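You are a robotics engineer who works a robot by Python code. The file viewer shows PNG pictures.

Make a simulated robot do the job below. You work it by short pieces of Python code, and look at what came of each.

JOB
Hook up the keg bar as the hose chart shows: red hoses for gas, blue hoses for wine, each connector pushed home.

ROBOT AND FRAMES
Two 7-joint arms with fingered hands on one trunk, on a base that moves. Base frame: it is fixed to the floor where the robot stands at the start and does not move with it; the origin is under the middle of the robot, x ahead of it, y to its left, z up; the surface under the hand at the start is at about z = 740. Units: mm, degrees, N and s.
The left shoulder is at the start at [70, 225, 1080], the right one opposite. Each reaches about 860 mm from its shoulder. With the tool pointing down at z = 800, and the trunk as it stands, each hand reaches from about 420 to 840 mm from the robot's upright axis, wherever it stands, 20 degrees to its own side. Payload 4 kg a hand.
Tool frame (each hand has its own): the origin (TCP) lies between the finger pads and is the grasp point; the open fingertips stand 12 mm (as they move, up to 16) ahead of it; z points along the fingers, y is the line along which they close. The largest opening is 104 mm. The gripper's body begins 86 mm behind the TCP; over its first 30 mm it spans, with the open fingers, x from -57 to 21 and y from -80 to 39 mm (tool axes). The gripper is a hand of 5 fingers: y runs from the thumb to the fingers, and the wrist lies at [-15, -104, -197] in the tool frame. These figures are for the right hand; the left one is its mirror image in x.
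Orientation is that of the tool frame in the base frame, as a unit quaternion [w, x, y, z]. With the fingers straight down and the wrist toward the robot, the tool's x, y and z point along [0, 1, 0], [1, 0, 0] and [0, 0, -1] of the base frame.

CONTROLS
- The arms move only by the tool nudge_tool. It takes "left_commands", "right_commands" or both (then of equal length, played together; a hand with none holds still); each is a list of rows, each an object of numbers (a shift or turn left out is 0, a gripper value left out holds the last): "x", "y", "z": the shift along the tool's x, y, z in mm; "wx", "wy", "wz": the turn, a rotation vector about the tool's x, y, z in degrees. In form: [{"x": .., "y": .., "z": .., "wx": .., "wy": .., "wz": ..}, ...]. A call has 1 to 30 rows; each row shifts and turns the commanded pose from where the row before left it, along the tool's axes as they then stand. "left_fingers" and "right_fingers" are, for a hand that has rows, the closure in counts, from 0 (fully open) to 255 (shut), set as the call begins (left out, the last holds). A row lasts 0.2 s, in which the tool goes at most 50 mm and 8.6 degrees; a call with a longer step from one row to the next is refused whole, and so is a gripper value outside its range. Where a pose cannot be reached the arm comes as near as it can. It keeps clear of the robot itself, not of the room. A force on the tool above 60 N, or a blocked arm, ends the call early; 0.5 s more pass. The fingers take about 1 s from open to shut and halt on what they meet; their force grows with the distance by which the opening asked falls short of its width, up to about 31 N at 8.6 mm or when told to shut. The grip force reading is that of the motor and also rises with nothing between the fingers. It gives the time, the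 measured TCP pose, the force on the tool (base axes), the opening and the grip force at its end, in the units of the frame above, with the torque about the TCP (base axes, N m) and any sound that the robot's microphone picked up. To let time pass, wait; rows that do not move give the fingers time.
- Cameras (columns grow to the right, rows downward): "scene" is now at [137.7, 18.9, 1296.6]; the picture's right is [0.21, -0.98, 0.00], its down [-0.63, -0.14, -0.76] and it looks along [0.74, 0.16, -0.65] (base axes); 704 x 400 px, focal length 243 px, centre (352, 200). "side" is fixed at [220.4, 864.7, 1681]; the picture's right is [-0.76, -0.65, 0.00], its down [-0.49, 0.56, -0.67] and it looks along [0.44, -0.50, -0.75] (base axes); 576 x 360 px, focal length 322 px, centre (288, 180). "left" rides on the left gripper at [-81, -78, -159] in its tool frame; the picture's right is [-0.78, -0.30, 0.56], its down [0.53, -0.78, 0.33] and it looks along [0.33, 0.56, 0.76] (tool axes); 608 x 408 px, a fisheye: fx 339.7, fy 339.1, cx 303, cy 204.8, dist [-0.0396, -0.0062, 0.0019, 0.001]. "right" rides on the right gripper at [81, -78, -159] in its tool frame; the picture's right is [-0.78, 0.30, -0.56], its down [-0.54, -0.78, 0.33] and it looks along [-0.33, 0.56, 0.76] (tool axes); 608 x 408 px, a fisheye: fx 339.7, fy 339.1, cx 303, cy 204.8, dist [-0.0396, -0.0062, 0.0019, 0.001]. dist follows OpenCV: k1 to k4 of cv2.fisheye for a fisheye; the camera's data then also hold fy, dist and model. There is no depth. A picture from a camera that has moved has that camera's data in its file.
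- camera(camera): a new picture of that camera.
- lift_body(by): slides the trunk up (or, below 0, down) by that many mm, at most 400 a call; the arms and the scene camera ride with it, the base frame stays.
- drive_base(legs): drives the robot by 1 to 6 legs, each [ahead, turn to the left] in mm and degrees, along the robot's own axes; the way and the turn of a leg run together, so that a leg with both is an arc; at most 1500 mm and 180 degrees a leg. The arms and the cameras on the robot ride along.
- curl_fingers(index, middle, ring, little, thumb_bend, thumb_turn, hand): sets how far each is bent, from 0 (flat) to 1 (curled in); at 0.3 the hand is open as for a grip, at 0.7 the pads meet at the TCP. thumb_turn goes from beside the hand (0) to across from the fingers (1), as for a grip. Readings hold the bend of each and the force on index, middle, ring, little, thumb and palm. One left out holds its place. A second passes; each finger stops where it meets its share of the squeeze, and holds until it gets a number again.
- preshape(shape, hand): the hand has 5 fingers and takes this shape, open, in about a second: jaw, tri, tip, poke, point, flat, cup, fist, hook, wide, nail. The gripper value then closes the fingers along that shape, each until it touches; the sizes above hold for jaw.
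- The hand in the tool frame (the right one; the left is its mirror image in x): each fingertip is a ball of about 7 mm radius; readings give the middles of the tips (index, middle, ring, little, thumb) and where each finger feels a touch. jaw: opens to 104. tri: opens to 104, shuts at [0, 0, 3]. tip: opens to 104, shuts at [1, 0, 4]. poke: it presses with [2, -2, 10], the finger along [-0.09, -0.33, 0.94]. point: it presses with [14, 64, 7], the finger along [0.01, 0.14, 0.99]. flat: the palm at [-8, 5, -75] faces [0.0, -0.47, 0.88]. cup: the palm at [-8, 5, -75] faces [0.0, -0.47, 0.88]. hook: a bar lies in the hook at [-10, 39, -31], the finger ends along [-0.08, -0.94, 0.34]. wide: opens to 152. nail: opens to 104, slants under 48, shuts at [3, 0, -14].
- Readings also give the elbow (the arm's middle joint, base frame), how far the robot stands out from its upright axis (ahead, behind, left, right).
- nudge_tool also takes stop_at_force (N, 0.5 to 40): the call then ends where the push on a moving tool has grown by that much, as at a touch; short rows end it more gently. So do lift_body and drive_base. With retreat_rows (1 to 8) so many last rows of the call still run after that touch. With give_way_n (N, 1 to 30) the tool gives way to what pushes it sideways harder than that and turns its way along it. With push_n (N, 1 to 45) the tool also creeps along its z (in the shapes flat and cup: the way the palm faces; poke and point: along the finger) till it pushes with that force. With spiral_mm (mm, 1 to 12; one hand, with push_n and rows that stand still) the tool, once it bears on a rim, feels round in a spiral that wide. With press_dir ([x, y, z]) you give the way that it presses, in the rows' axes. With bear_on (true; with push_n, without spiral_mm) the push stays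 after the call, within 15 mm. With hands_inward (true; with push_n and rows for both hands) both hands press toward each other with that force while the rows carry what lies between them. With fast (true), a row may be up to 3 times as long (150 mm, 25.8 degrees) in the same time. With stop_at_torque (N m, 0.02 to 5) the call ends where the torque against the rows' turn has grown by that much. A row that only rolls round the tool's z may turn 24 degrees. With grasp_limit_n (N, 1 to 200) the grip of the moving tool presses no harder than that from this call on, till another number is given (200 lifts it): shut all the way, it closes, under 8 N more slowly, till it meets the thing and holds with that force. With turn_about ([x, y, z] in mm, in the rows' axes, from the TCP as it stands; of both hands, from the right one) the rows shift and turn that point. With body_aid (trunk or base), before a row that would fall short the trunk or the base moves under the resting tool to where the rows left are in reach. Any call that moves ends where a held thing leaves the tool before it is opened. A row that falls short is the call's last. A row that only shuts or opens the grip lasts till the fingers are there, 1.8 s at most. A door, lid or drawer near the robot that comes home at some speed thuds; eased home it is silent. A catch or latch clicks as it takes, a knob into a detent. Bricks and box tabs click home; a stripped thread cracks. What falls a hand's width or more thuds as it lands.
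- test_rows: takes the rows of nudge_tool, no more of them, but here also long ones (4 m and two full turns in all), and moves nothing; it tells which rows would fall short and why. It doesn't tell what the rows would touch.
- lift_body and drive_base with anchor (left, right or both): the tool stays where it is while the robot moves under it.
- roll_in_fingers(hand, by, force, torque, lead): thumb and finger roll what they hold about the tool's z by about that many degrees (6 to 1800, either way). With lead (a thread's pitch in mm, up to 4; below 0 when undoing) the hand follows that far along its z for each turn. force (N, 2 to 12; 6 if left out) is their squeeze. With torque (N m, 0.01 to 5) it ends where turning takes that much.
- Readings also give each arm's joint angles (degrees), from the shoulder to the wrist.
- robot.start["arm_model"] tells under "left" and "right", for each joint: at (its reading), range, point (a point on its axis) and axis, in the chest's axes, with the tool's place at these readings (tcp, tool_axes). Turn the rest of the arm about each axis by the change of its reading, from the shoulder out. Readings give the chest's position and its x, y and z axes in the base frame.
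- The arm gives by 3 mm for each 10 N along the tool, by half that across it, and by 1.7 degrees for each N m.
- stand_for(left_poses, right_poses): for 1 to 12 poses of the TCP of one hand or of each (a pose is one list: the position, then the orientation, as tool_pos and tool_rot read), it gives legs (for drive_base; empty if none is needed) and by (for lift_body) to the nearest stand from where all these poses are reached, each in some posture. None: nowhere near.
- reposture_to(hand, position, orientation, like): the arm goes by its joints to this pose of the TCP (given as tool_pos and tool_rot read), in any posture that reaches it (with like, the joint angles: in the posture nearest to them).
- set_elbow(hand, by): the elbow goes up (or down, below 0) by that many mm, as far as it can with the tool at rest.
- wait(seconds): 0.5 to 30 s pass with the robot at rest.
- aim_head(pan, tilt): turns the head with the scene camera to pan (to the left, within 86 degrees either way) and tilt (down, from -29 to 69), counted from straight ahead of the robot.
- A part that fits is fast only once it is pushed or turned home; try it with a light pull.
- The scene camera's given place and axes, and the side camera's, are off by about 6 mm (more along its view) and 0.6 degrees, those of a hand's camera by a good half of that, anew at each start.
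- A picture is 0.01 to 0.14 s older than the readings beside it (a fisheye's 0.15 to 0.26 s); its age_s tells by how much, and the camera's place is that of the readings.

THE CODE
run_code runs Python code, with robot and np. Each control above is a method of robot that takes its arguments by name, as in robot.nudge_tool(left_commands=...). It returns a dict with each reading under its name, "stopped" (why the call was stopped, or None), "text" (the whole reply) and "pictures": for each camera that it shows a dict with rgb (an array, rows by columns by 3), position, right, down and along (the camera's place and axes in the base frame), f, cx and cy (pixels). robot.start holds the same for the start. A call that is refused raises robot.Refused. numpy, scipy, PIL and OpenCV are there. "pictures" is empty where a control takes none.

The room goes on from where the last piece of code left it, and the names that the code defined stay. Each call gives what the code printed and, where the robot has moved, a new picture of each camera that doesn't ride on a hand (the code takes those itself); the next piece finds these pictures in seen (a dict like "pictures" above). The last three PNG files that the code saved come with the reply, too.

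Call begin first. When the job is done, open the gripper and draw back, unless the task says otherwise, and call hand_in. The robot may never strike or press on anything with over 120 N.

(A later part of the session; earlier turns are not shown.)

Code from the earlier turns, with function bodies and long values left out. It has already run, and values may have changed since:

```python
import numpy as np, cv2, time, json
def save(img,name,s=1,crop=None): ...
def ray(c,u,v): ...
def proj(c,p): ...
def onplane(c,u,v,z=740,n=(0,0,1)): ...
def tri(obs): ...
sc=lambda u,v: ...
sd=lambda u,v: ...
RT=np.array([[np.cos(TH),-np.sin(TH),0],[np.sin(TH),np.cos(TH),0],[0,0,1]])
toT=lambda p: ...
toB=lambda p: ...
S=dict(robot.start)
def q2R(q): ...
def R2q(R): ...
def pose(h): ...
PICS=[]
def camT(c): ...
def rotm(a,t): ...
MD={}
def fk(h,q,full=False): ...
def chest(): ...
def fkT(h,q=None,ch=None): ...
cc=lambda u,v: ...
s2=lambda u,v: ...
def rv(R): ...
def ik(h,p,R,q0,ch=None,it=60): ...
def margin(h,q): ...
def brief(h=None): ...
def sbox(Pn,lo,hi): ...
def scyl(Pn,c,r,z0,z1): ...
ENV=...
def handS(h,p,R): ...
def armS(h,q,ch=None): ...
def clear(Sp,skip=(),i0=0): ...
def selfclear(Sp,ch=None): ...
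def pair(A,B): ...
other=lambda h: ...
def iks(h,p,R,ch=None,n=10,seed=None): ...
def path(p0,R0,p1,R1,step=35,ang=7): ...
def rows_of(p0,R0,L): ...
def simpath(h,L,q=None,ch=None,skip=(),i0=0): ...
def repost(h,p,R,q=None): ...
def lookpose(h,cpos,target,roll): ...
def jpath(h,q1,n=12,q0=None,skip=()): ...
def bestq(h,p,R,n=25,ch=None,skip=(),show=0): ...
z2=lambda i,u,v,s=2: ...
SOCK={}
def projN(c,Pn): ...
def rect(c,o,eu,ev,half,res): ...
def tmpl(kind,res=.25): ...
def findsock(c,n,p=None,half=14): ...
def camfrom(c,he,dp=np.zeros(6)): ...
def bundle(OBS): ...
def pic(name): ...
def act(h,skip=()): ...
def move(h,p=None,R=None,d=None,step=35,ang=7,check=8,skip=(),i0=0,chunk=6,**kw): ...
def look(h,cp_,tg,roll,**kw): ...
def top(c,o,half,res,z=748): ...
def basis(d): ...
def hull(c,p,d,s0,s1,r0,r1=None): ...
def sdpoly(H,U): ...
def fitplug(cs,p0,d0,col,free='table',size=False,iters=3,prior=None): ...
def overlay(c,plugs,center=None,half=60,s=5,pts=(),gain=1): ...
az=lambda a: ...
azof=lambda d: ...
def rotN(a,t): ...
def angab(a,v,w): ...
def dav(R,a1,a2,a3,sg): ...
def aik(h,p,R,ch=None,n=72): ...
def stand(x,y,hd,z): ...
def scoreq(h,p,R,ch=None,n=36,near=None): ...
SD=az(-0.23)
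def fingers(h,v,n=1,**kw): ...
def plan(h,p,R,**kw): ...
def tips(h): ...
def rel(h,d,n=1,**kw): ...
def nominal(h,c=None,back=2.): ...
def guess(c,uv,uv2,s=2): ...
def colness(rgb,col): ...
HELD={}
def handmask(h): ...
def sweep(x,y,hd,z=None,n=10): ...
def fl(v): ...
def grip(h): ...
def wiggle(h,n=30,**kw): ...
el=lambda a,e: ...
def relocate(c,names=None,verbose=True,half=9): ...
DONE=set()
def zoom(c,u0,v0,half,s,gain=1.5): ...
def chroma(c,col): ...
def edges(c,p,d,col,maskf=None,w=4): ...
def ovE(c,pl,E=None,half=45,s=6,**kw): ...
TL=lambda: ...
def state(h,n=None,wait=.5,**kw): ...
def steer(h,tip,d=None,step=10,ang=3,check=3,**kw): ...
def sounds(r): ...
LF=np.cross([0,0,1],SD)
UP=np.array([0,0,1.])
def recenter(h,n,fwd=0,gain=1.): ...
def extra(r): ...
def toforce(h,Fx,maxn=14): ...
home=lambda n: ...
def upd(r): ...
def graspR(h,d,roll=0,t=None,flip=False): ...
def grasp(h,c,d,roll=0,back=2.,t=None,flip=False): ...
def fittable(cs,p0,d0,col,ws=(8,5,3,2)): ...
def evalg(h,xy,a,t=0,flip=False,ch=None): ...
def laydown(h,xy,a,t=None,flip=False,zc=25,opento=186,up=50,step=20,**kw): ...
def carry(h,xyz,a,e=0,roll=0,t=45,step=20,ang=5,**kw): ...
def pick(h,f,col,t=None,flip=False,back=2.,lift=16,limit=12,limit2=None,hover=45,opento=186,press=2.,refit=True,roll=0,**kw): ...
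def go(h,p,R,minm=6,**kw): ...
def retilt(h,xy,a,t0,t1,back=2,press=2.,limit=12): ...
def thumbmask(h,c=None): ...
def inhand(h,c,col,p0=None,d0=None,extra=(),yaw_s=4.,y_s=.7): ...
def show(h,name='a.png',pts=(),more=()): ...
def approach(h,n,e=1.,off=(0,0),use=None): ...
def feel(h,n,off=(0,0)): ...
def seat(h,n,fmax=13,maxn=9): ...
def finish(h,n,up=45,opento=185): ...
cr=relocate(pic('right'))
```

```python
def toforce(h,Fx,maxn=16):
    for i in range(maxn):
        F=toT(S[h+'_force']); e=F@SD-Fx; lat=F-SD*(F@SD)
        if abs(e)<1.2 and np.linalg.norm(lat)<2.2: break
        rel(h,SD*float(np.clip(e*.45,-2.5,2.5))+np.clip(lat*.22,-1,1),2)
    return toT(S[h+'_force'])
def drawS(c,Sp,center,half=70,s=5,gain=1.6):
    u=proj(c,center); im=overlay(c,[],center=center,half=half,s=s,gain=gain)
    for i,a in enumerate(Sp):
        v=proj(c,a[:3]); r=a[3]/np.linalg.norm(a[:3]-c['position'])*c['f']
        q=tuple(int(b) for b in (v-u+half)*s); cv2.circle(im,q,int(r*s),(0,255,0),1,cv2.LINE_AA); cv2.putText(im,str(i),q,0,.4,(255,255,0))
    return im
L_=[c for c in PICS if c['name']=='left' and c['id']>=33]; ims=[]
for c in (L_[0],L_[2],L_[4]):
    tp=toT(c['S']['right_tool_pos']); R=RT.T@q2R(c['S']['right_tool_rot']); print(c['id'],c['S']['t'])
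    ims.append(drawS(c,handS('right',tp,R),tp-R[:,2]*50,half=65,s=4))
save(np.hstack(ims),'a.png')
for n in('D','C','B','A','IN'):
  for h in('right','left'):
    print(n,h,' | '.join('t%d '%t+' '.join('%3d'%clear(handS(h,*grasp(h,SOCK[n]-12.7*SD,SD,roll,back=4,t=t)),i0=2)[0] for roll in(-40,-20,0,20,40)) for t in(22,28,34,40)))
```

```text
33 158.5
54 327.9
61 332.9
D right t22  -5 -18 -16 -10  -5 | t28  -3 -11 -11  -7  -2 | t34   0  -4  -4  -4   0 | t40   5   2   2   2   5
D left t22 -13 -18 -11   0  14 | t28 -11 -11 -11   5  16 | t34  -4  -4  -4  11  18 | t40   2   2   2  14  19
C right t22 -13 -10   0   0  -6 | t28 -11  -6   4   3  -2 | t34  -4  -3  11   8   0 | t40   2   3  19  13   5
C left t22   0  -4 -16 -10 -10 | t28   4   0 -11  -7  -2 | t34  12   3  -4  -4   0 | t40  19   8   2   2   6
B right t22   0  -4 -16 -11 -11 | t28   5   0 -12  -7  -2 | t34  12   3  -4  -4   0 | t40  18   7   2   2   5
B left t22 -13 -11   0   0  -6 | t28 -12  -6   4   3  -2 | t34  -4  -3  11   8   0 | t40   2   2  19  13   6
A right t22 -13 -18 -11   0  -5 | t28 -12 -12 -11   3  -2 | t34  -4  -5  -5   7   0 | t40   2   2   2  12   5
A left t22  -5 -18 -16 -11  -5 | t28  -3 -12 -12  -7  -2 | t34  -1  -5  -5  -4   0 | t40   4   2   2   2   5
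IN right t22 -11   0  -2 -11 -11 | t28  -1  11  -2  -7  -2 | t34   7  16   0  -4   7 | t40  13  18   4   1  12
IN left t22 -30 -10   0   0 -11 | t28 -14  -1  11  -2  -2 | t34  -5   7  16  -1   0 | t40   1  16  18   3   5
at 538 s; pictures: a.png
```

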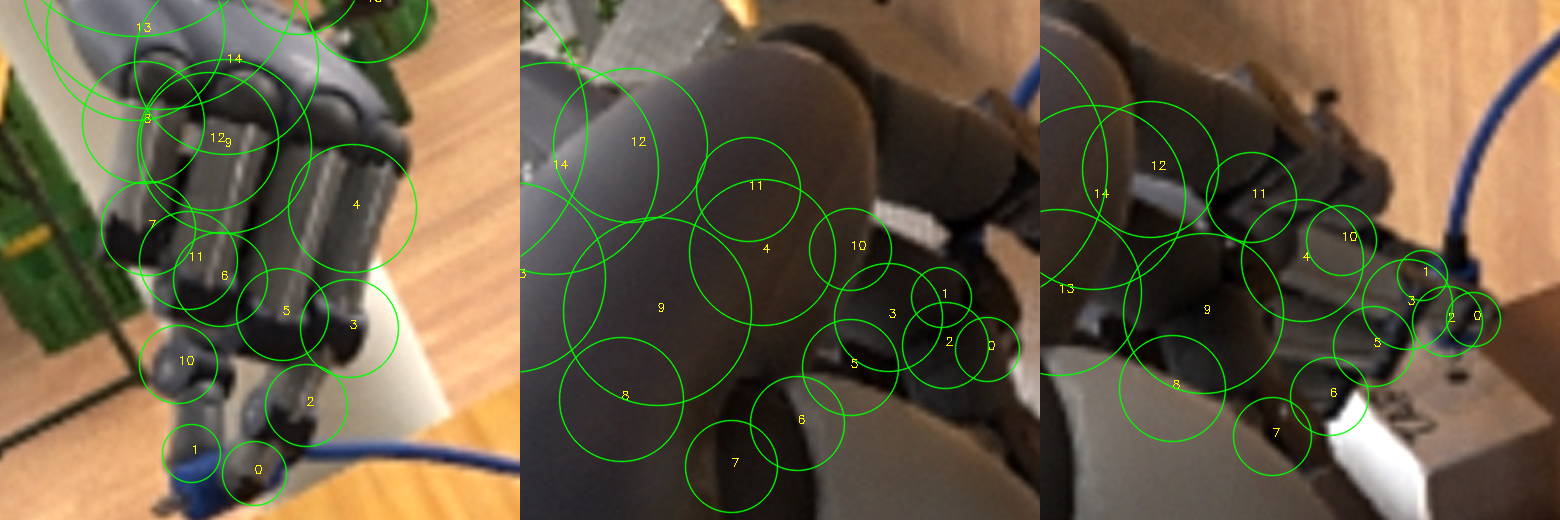

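```python
def scap(Pn,a,b,r):
    a=np.array(a,float); v=np.array(b,float)-a; s=np.clip((Pn-a)@v/(v@v),0,1); return np.linalg.norm(Pn-a-s[:,None]*v,axis=1)-r
ENV['plugs']=lambda Pn:np.min([np.minimum(scap(Pn,SOCK[n],SOCK[n]-SD*20,8),scap(Pn,SOCK[n],SOCK[n]-SD*38,4)) for n in DONE],0)
c=[c for c in PICS if c['name']=='right' and abs(c['S']['t']-451)<1.5][0]
RP={}
for k,uv,uv2 in[('R2a',(219,355),(236,400)),('R2b',(129,420),(157,463)),('R1a',(461,191),(467,222)),('R1b',(417,219),(424,255))]:
    f=fitplug([c],*guess(c,uv,uv2),'r',iters=2); RP[k]=fittable([c],*f[:2],'r',(4,3,2)); print(k,RP[k][0],round(azof(RP[k][1])),round(RP[k][2],2))
save(np.hstack([ovE(c,RP[k],RP[k][3][0],half=30,s=6) for k in RP]),'a.png')
for k in('R2a','R2b','R1a','R1b'):
  for t in(0,25,45):
    print(k,t,[evalg('right',RP[k][0],azof(RP[k][1]),t,ch=stand(290,0,hd,z))[0] for hd in(-20,0,20) for z in(1200,1300)],evalg('right',RP[k][0],azof(RP[k][1]),t,ch=stand(290,0,0,1250))[1:])
```

```text
R2a [ 702.8 -386.   747.9] 160 0.18
R2b [ 686.5 -428.3  747.9] 167 0.19
R1a [ 756.  -219.3  747.9] 159 0.53
R1b [ 743.4 -260.1  747.9] 162 0.52
R2a 0 [25, 31, 26, 32, 27, 40] ((80.0, 'kegs'), [67, 48, -114, 91, -120, 86, -13])
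R2a 25 [20, -99, 19, 29, 22, 34] ((49.9, 'kegs'), [73, 38, -123, 68, -92, 87, -43])
R2a 45 [-99, -99, 14, -99, 19, 26] ((54.7, 'kegs'), [65, -4, 124, 35, 30, 87, -100])
R2b 0 [28, 34, 28, 31, 32, 30] ((127.4, 'kegs'), [64, 56, -112, 95, -129, 84, -20])
R2b 25 [20, 26, 21, 30, 26, 36] ((88.6, 'kegs'), [66, 46, -111, 73, -108, 91, -49])
R2b 45 [-99, -99, 16, -99, 21, 29] ((81.3, 'kegs'), [66, -5, 123, 44, 27, 77, -108])
R1a 0 [17, 12, 13, 15, 10, 12] ((-46.5, 'kegs'), [76, 18, -128, 76, -98, 84, -3])
R1a 25 [-99, -99, -18, -14, -21, -15] ((-70.3, 'kegs'), [55, 17, -83, 50, -117, 110, -41])
R1a 45 [-99, -99, -99, -99, -30, -31] ((-89.6, 'kegs'), None)
R1b 0 [23, 21, 21, 24, 19, 21] ((-31.9, 'kegs'), [71, 28, -119, 82, -110, 88, -6])
R1b 25 [-10, -99, -11, -9, -13, -11] ((-46.9, 'kegs'), [64, 23, -105, 58, -101, 100, -39])
R1b 45 [-99, -99, -30, -99, -27, -28] ((-69.6, 'kegs'), None)
at 538 s; pictures: a.png
```

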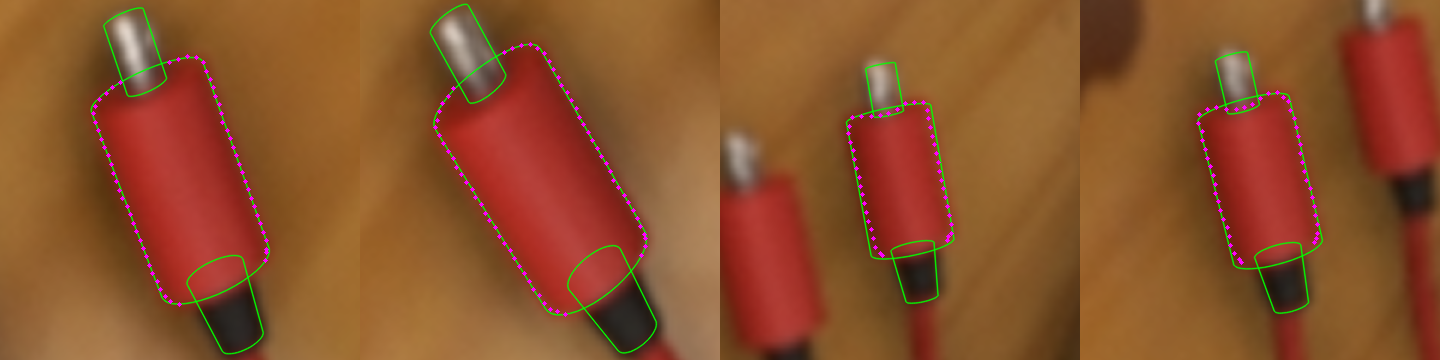

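```python
def gog(h,xyz,a,t=45,flip=False,e=0,roll=0,**kw):
    p,R=grasp(h,xyz,el(a,e),roll,t=t,flip=flip); return go(h,p,R,**kw)
gog('right',(700,-300,1130),0,35,minm=3)
gog('right',(700,-440,950),50,20)
gog('right',(700,-420,880),110,5)
f=RP['R2a']; gog('right',f[0]+[0,-10,90],azof(f[1]),0)
c=pic('right'); save(c,'a.png',2)
```

```text
off [-3.5  2.1 -0.8] 0.3 []
at [ 692. -298. 1132.] q [60, 102, -62, 133, 117, -39, -82] el [ 323. -552. 1335.] ((194.1, 'plugs', 0), (303.6, 'pillar', 22))
at [ 700. -443.  953.] q [55, 74, -73, 75, 122, -92, -152] el [ 456. -535. 1243.] ((142.3, 'pillar', 18), (157.3, 'pillar', 20))
straight {'ok': False, 'clear': (137.6, 'table', 0), 'self': 230, 'pair': 599, 'margin': 1, 'q': array([  73. ,   60.2, -104.3,   82.7,   91.6,  -96.5, -171. ])} joint 21.68576354023469 [  78.3   55.5 -112.9   80.   -83.5   93.3    2.6] ((21.6, 'kegs', 0), 228, 584)
Traceback (most recent call last):
  File "code75", line 6, in <module>
    gog('right',(700,-420,880),110,5)
    ~~~^^^^^^^^^^^^^^^^^^^^^^^^^^^^^^
  File "code75", line 3, in gog
    p,R=grasp(h,xyz,el(a,e),roll,t=t,flip=flip); return go(h,p,R,**kw)
                                                        ~~^^^^^^^^^^^^
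  File "code58", line 9, in go
    if q is None or j[0][0]<45 or j[1]<20 or j[2]<60: raise Exception('no safe way')
                                                      ^^^^^^^^^^^^^^^^^^^^^^^^^^^^^^
Exception: no safe way
at 544 s; pictures: scene, side
```

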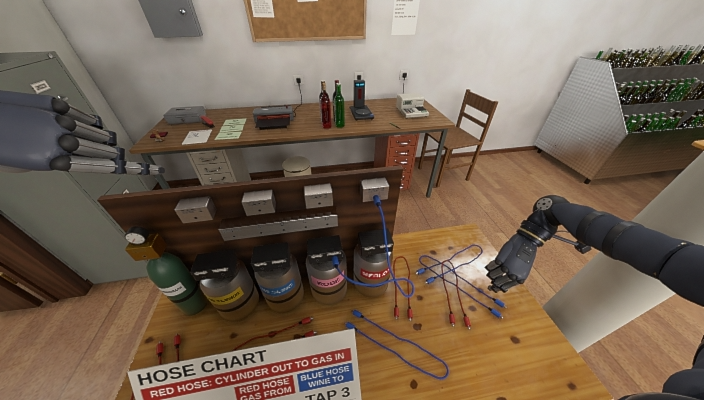

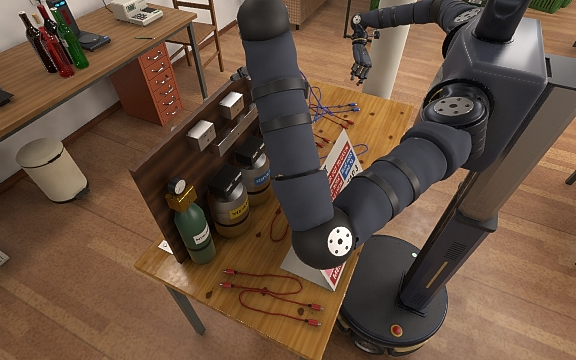

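```python
def branch(h,p,R,sign,minclear=40):
    Q,E=aik(h,p,R,n=72); q0=np.array(S[h+'_joint angles']); r=MD[h]['rng']; best=None
    for q in Q[(np.sign(Q[:,5])==sign)&(Q[:,1]<84)&(np.abs(Q[:,5])>12)]:
        A=armS(h,q); sc_=min(margin(h,q),40)+min(clear(A,i0=20)[0],100)*.3+min(selfclear(A),100)*.3-.08*abs(q[4])-.08*abs(q[6])-.05*abs(q[0]-45)
        if best is None or sc_>best[0]: best=(sc_,q)
    q=best[1]; j=jpath(h,q,n=16); print('branch',q.round(),j)
    if j[0][0]<minclear or j[2]<60: raise Exception('no safe way')
    repost(h,p,R,q); brief(h)
gog('right',(700,-450,900),0,42)
branch('right',*grasp('right',(700,-450,900),az(15),t=42),1)
gog('right',(700,-440,900),60,20)
gog('right',(700,-420,880),110,5)
gog('right',f[0]+[0,-10,90],azof(f[1]),0)
c=pic('right'); save(c,'a.png',2)
```

```text
straight {'ok': False, 'clear': (139.9, 'pillar', 17), 'self': 257, 'pair': 645, 'margin': 1, 'q': array([ 103.6,   95.6, -146. ,   97.7,  163. ,  -32. , -165.9])} joint 40.90953690367439 [ -24.5   42.9   27.5   95.4   98.8  -68.7 -131.1] ((127.7, 'heads', 7), 188, 632)
at [ 696. -450.  903.] q [-24, 43, 28, 95, 99, -69, -131] el [ 281. -458. 1075.] ((153.0, 'table', 0), (215.4, 'pillar', 20))
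branch [-20.  84. -19.  86. -23.  51.  10.] ((123.6, 'table', 0), 187, 662)
right p [ 696.5 -452.2  902.3] F [0.4 0.5 0.6] gap 30.2 ff [0.0, 0.0, 0.0, 0.1, 0.0, 0.0] q [-17, 84, -22, 85, -23, 52, 10] el [ 369. -553. 1256.]
at [ 698. -442.  904.] q [31, 63, -40, 70, -78, 103, 21] el [ 462. -512. 1169.] ((140.4, 'pillar', 18), (170.5, 'pillar', 20))
straight {'ok': True, 'clear': (131.5, 'table', 0), 'self': 215, 'pair': 603, 'margin': 1, 'q': array([  44.1,   54.3,  -59.8,   80.1, -107.9,  113.9,    0.5])} joint 21.70277910597156 [  78.3   55.5 -113.    80.   -83.5   93.3    2.7] ((126.7, 'table', 0), 228, 584)
at [ 701. -422.  883.] q [77, 56, -111, 80, -84, 94, 3] el [ 557. -488. 1246.] ((130.8, 'table', 0), (190.4, 'heads', 20))
straight {'ok': True, 'clear': (-10.0, 'heads', 18), 'self': 191, 'pair': 450, 'margin': 21, 'q': array([  76.4,   32.7, -118.4,   90.2, -108.4,   91.8,   -5.9])} joint 25.277072588366195 [  78.5   31.7 -121.7   90.2 -106.4   89.7   -5.2] ((-10.1, 'heads', 18), 191, 450)
Traceback (most recent call last):
  File "code76", line 14, in <module>
    gog('right',f[0]+[0,-10,90],azof(f[1]),0)
    ~~~^^^^^^^^^^^^^^^^^^^^^^^^^^^^^^^^^^^^^^
  File "code75", line 3, in gog
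    p,R=grasp(h,xyz,el(a,e),roll,t=t,flip=flip); return go(h,p,R,**kw)
                                                        ~~^^^^^^^^^^^^
  File "code58", line 9, in go
    if q is None or j[0][0]<45 or j[1]<20 or j[2]<60: raise Exception('no safe way')
                                                      ^^^^^^^^^^^^^^^^^^^^^^^^^^^^^^
Exception: no safe way
at 557 s; pictures: scene, side
```

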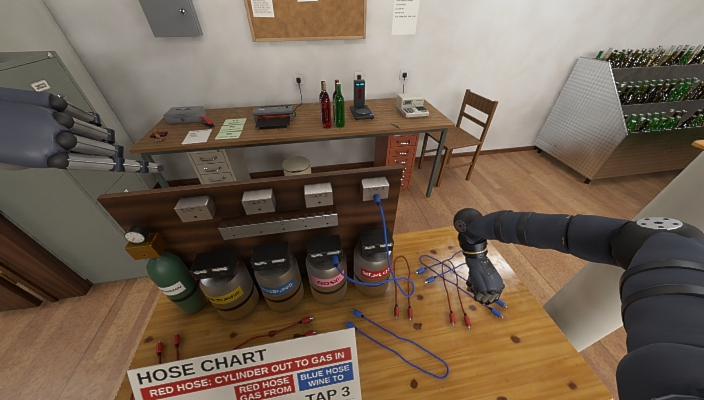

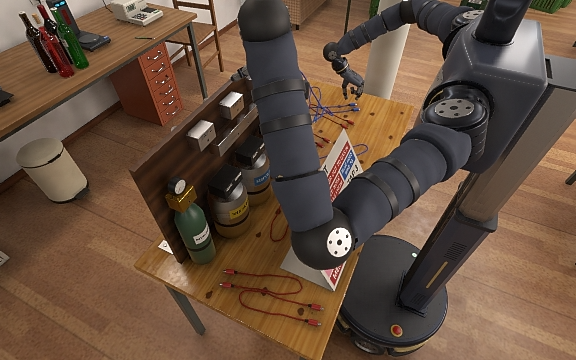

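```python
f=RP['R2a']; gog('right',f[0]+[0,-10,80],azof(f[1]),5)
c=pic('right'); save(c,'a.png',2)
g=fittable([c],*f[:2],'r',(5,3,2)); print(g[0],azof(g[1]),g[2],len(g[3][0])); save(ovE(c,g,g[3][0]),'b.png')
```

```text
at [ 704. -399.  832.] q [76, 50, -121, 93, -112, 86, -18] el [ 581. -466. 1236.] ((79.8, 'table', 0), (137.7, 'heads', 20))
[ 703.8 -386.4  747.9] 163.0632873970391 0.2298076629582243 60
at 560 s; pictures: scene, side, a.png, b.png
```

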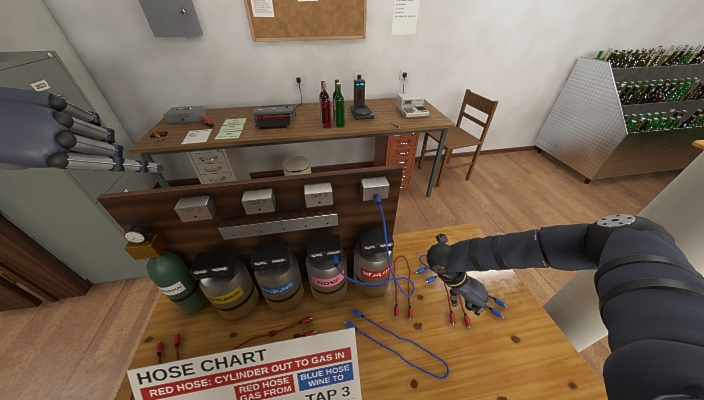

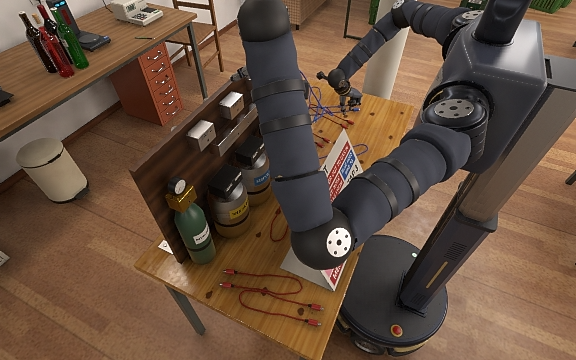

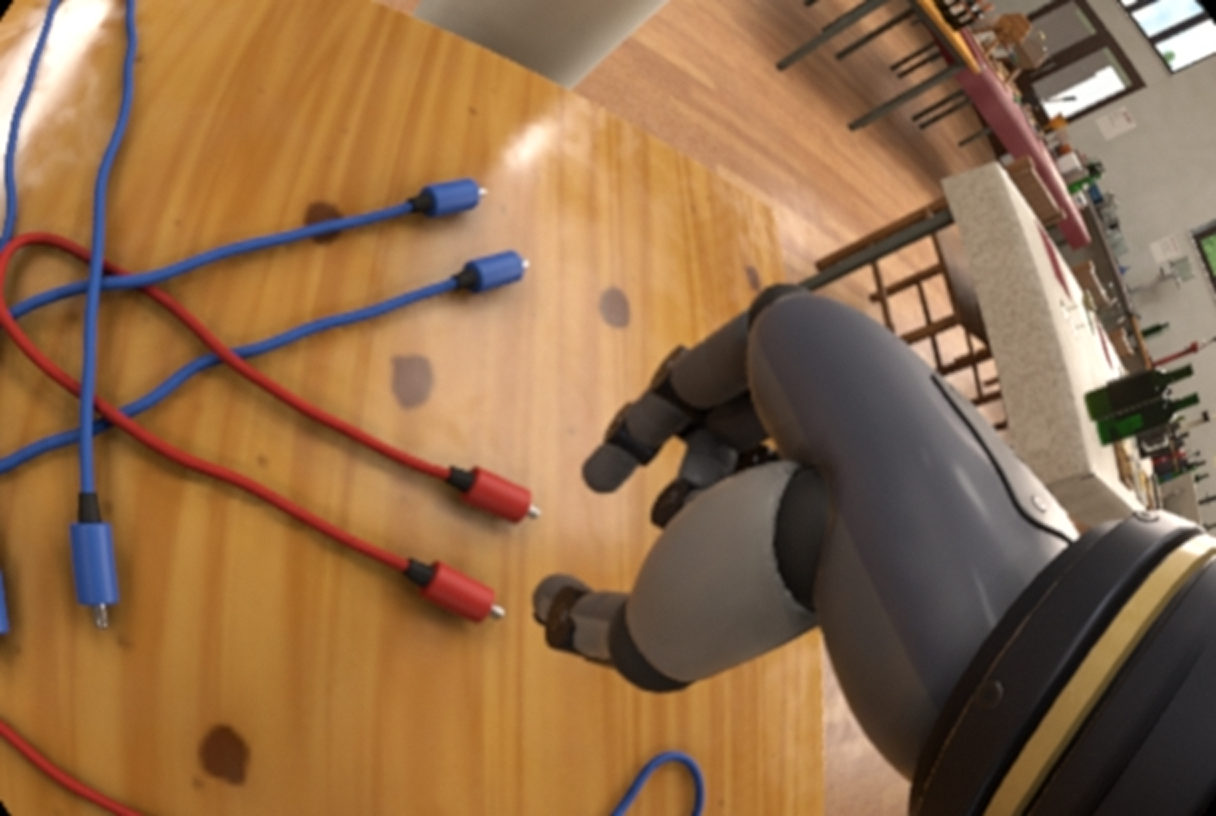

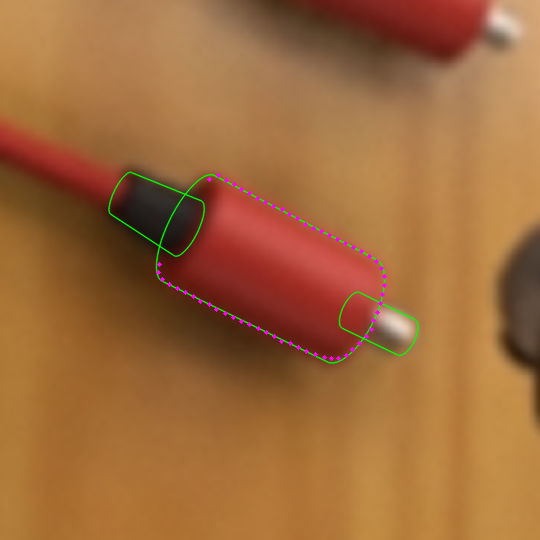

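```python
pick('right',g,'r',t=5,back=3,refit=False,hover=30,lift=14,press=1.5)
carry('right',(600,-345,766),155,t=5,step=12,stop_at_force=3)
upd(robot.wait(seconds=.5)); c=pic('right'); save(c,'a.png',2); cs=pic('scene'); save(top(cs,(730,-380),(270,270),.6,z=745),'b.png')
```

```text
touch at [ 709.7 -388.8  752. ] want [ 706.9 -387.4  751.4] [0.3, 0.1, 0.1, 0.1, 0.0, 0.0]
pressed [0.2 0.  3.8] [0.1, 0.0, 0.0, 0.0, 3.8, 0.0]
closed [ 708.8 -389.6  752.4] [-1.  -0.6  4.1] 12.4 [14.4, 0.1, 0.0, 0.1, 10.2, 0.1] [748.2 750. ]
right t 568.8 gap 11.8 [10.6, 0.1, 0.0, 0.1, 10.6, 0.1] tips [[1.8, 12.7, 4.1], [-9.3, -2.3, -57.9], [0.2, -12.2, 2.3]] touch [[2.0, 9.1, 3.4], None, None, None, [0.1, -6.6, 1.7]]
at [ 602. -347.  768.] gap 11.0 ff 10.8 q [64, 48, -122, 101, -117, 83, 2] (168.9, 'kegs', 20)
at 575 s; pictures: scene, side, pick_right.png, a.png, b.png
```

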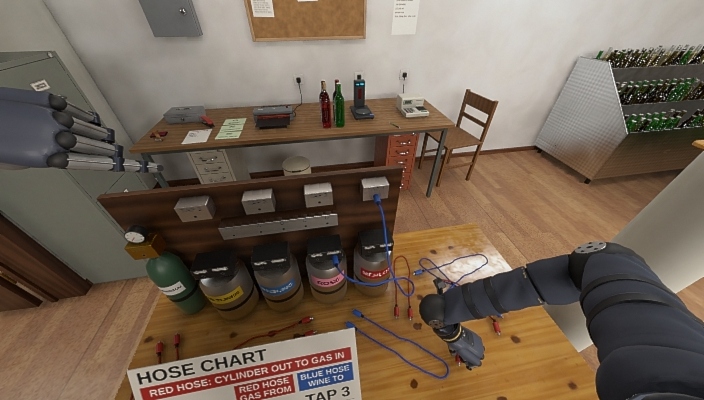

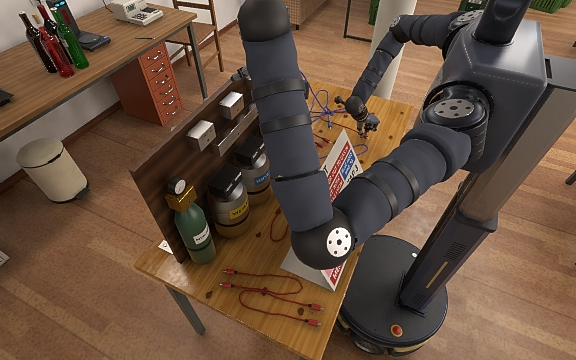

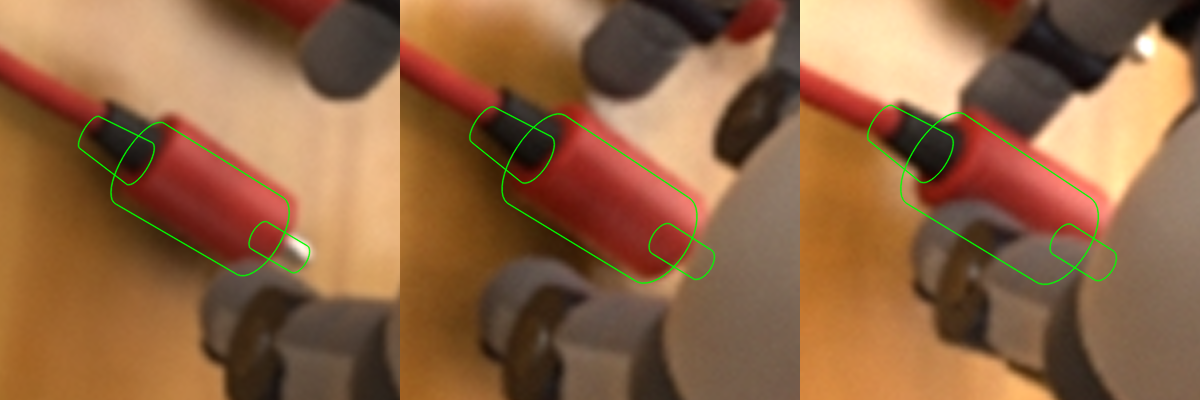

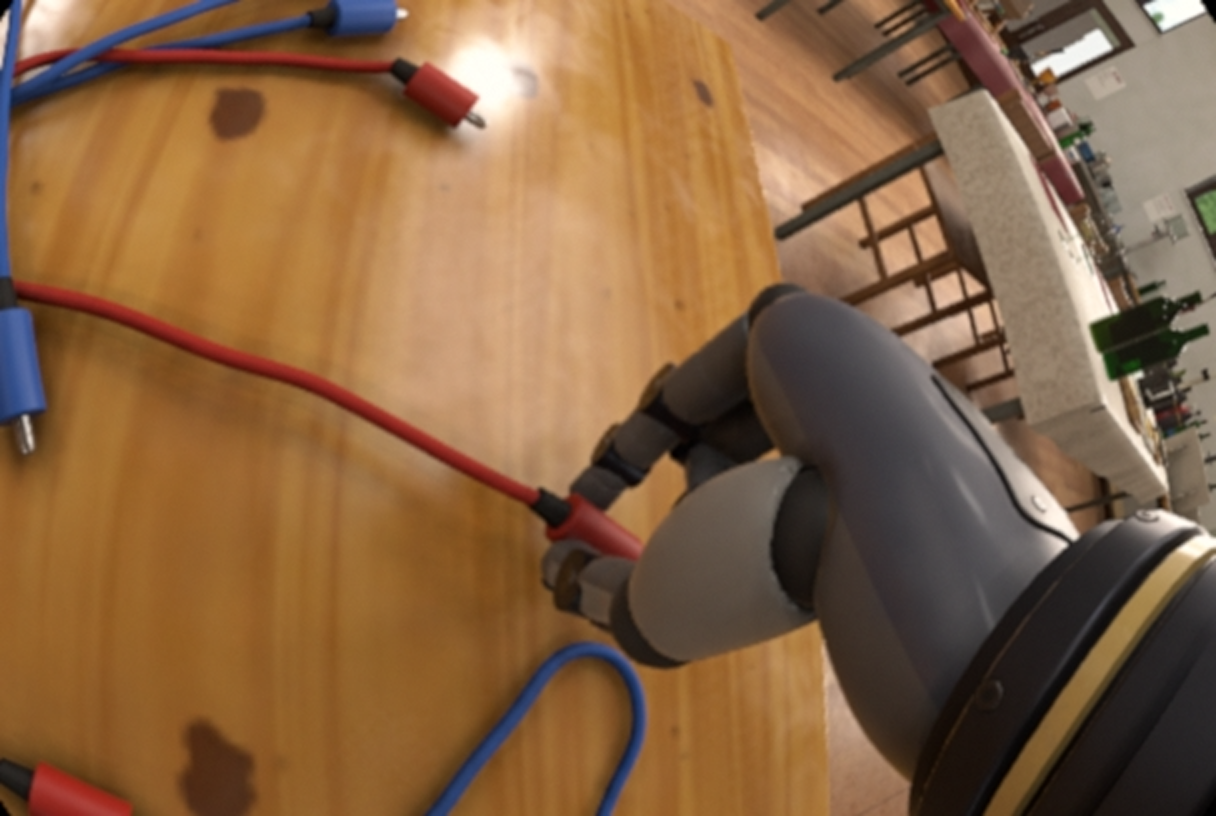

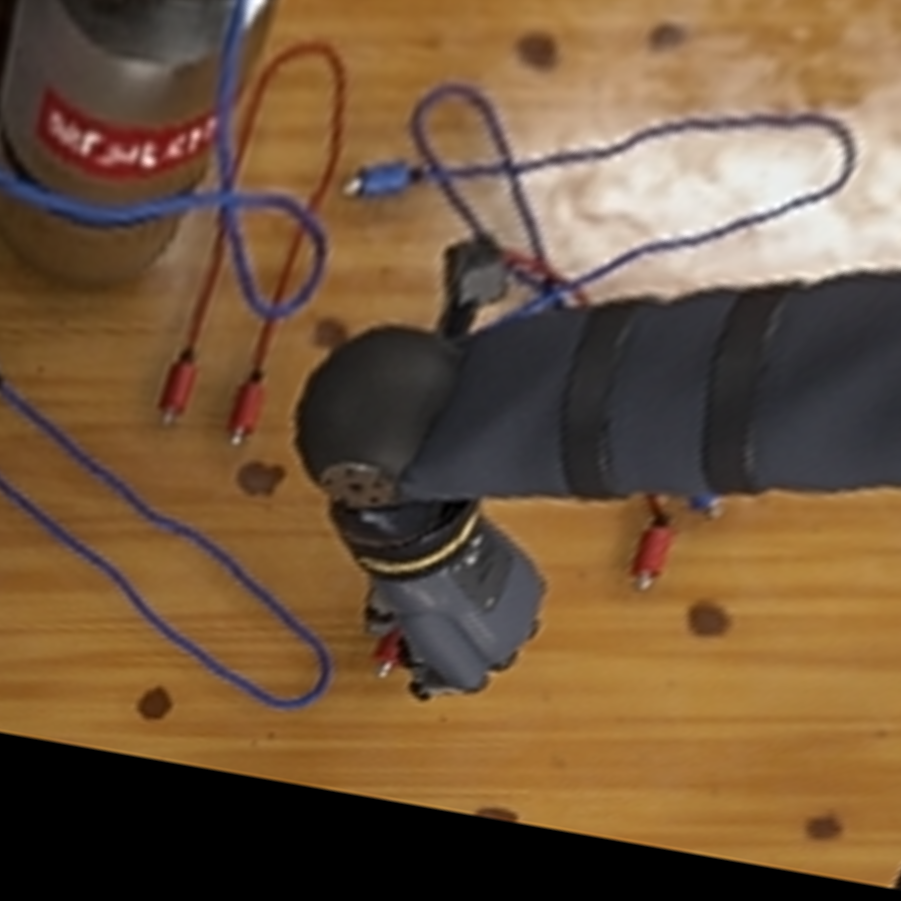

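```python
carry('right',(520,-260,770),125,t=5,step=12,stop_at_force=3)
upd(robot.wait(seconds=.5)); c=pic('right'); save(c,'a.png',2); cs=pic('scene'); save(top(cs,(730,-380),(270,270),.6,z=745),'b.png')
```

```text
at [ 522. -264.  773.] gap 12.4 ff 11.4 q [56, 46, -115, 108, -105, 82, 34] (139.6, 'chart', 20)
at 582 s; pictures: scene, side, a.png, b.png
```

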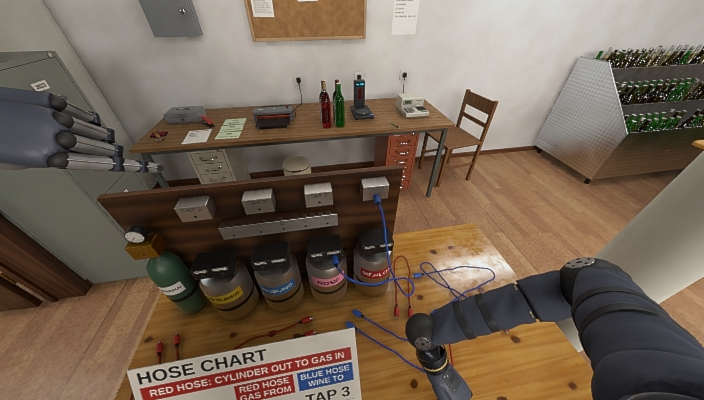

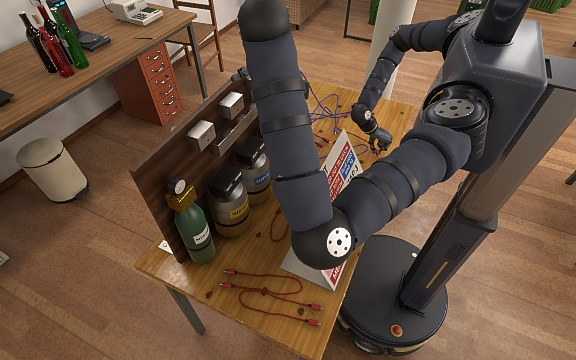

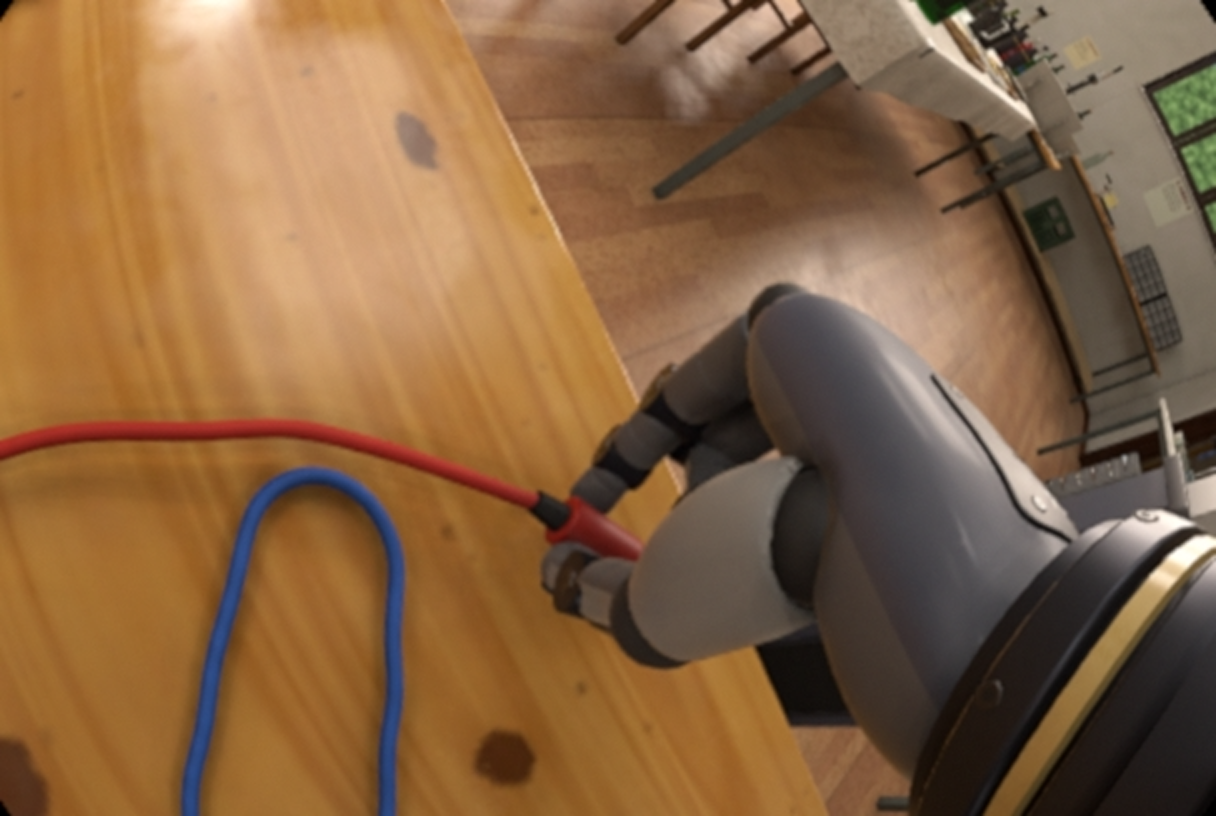

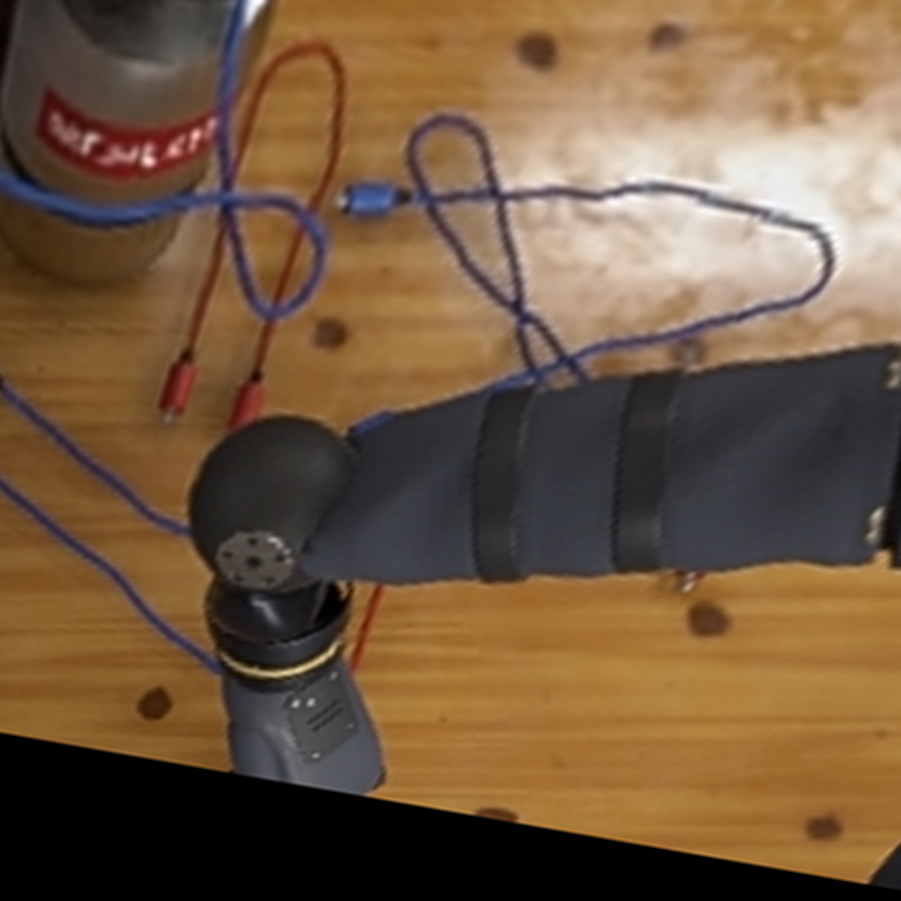

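```python
for roll in(-30,0,30,60):
    pl,Rl=lookpose('left',np.array((780,60,1400.)),(760,-300,800),roll); print(roll,pl,scoreq('left',pl,Rl)[0],simpath('left',path(*pose('left'),pl,Rl)))
```

```text
-30 [ 756.   -11.9 1220.6] 41.58325348461432 {'ok': True, 'clear': (94.9, 'taps', 7), 'self': 187, 'pair': 284, 'margin': 29, 'q': array([ 77.1,  28.6, -59.6,  89.6, 112.6, -77.9,  28.5])}
0 [ 773.8   -7.7 1217.5] 33.945187558706806 {'ok': True, 'clear': (90.0, 'taps', 7), 'self': 175, 'pair': 290, 'margin': 24, 'q': array([ 81.4,  19.6, -60.2,  75.8, 114.3, -90.2,  -3.6])}
30 [ 791.8  -11.8 1219.3] 34.2293525623781 {'ok': True, 'clear': (103.5, 'taps', 7), 'self': 163, 'pair': 296, 'margin': 15, 'q': array([  86.6,   11.2,  -61.5,   65.3,  111.7, -100. ,  -32.7])}
60 [ 805.2  -23.  1225.6] 29.37703632841459 {'ok': True, 'clear': (109.2, 'taps', 1), 'self': 155, 'pair': 299, 'margin': 9, 'q': array([  90.8,    5.4,  -63. ,   62.1,  106.8, -105.7,  -59.1])}
at 582 s; pictures: none, as the robot has not moved
```

```python
cl=look('left',(780,60,1400.),(760,-300,800),-20); save(cl,'a.png',2); save(top(cl,(730,-400),(270,270),.6,z=745),'b.png')
```

```text
pic 118 ((90.2, 'taps', 7), (161.2, 'cyl', 24))
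left p [ 761.8   -6.5 1218.6] F [ 0.7  0.4 -0.4] gap 104.0 ff [0.1, 0.0, 0.0, 0.1, 0.1, 0.0] q [78, 26, -59, 85, 113, -83, 18] el [ 663.  354. 1243.]
at 587 s; pictures: scene, side, a.png, b.png
```

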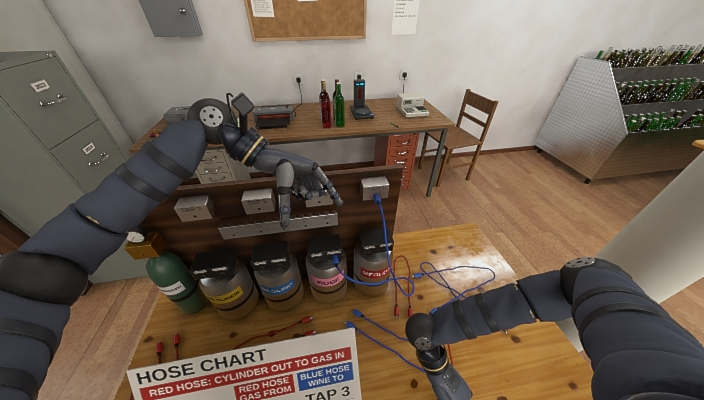

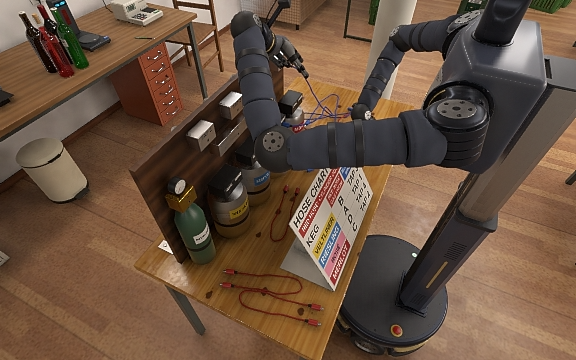

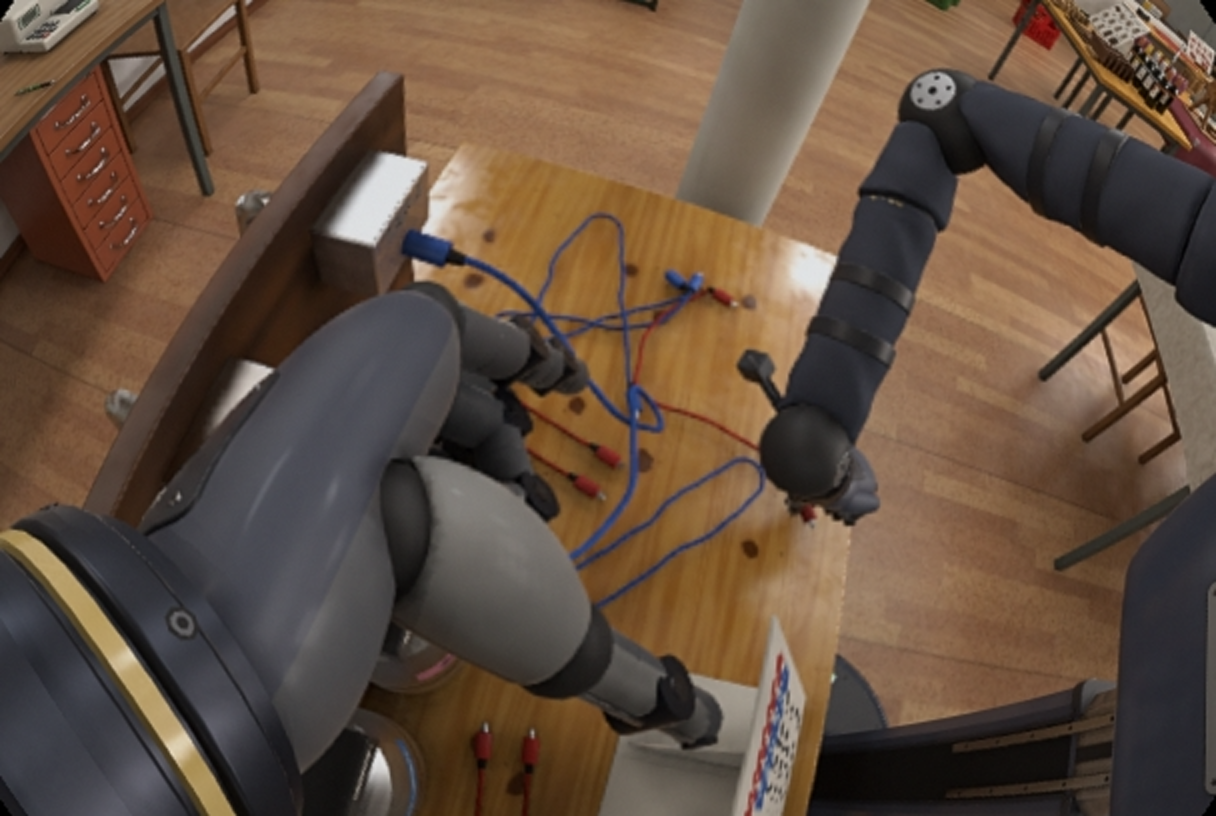

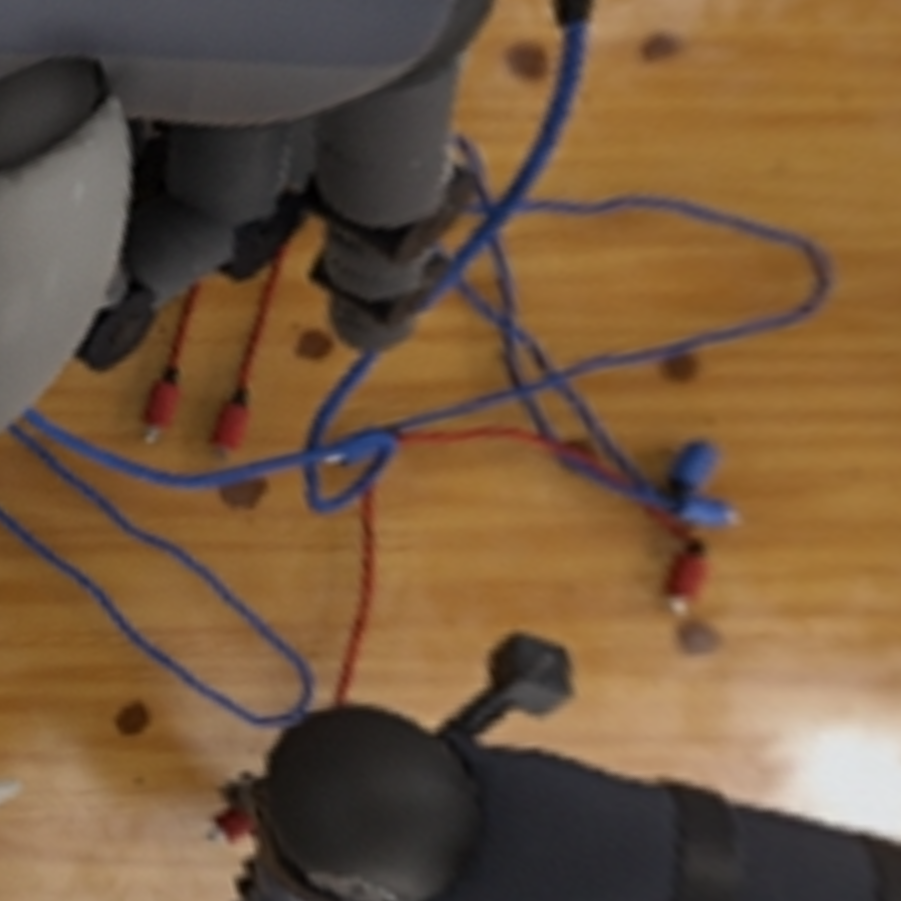

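```python
carry('right',(540,-190,900),100,t=-10,step=12,stop_at_force=3)
upd(robot.wait(seconds=1)); cl=pic('left'); save(cl['rgb'][80:300,220:480],'a.png',4); c=pic('right'); save(c,'b.png',2)
```

```text
at [ 540. -189.  903.] gap 12.3 ff 11.5 q [66, 40, -104, 120, -88, 94, 77] (105.0, 'chart', 20)
at 596 s; pictures: scene, side, a.png, b.png
```

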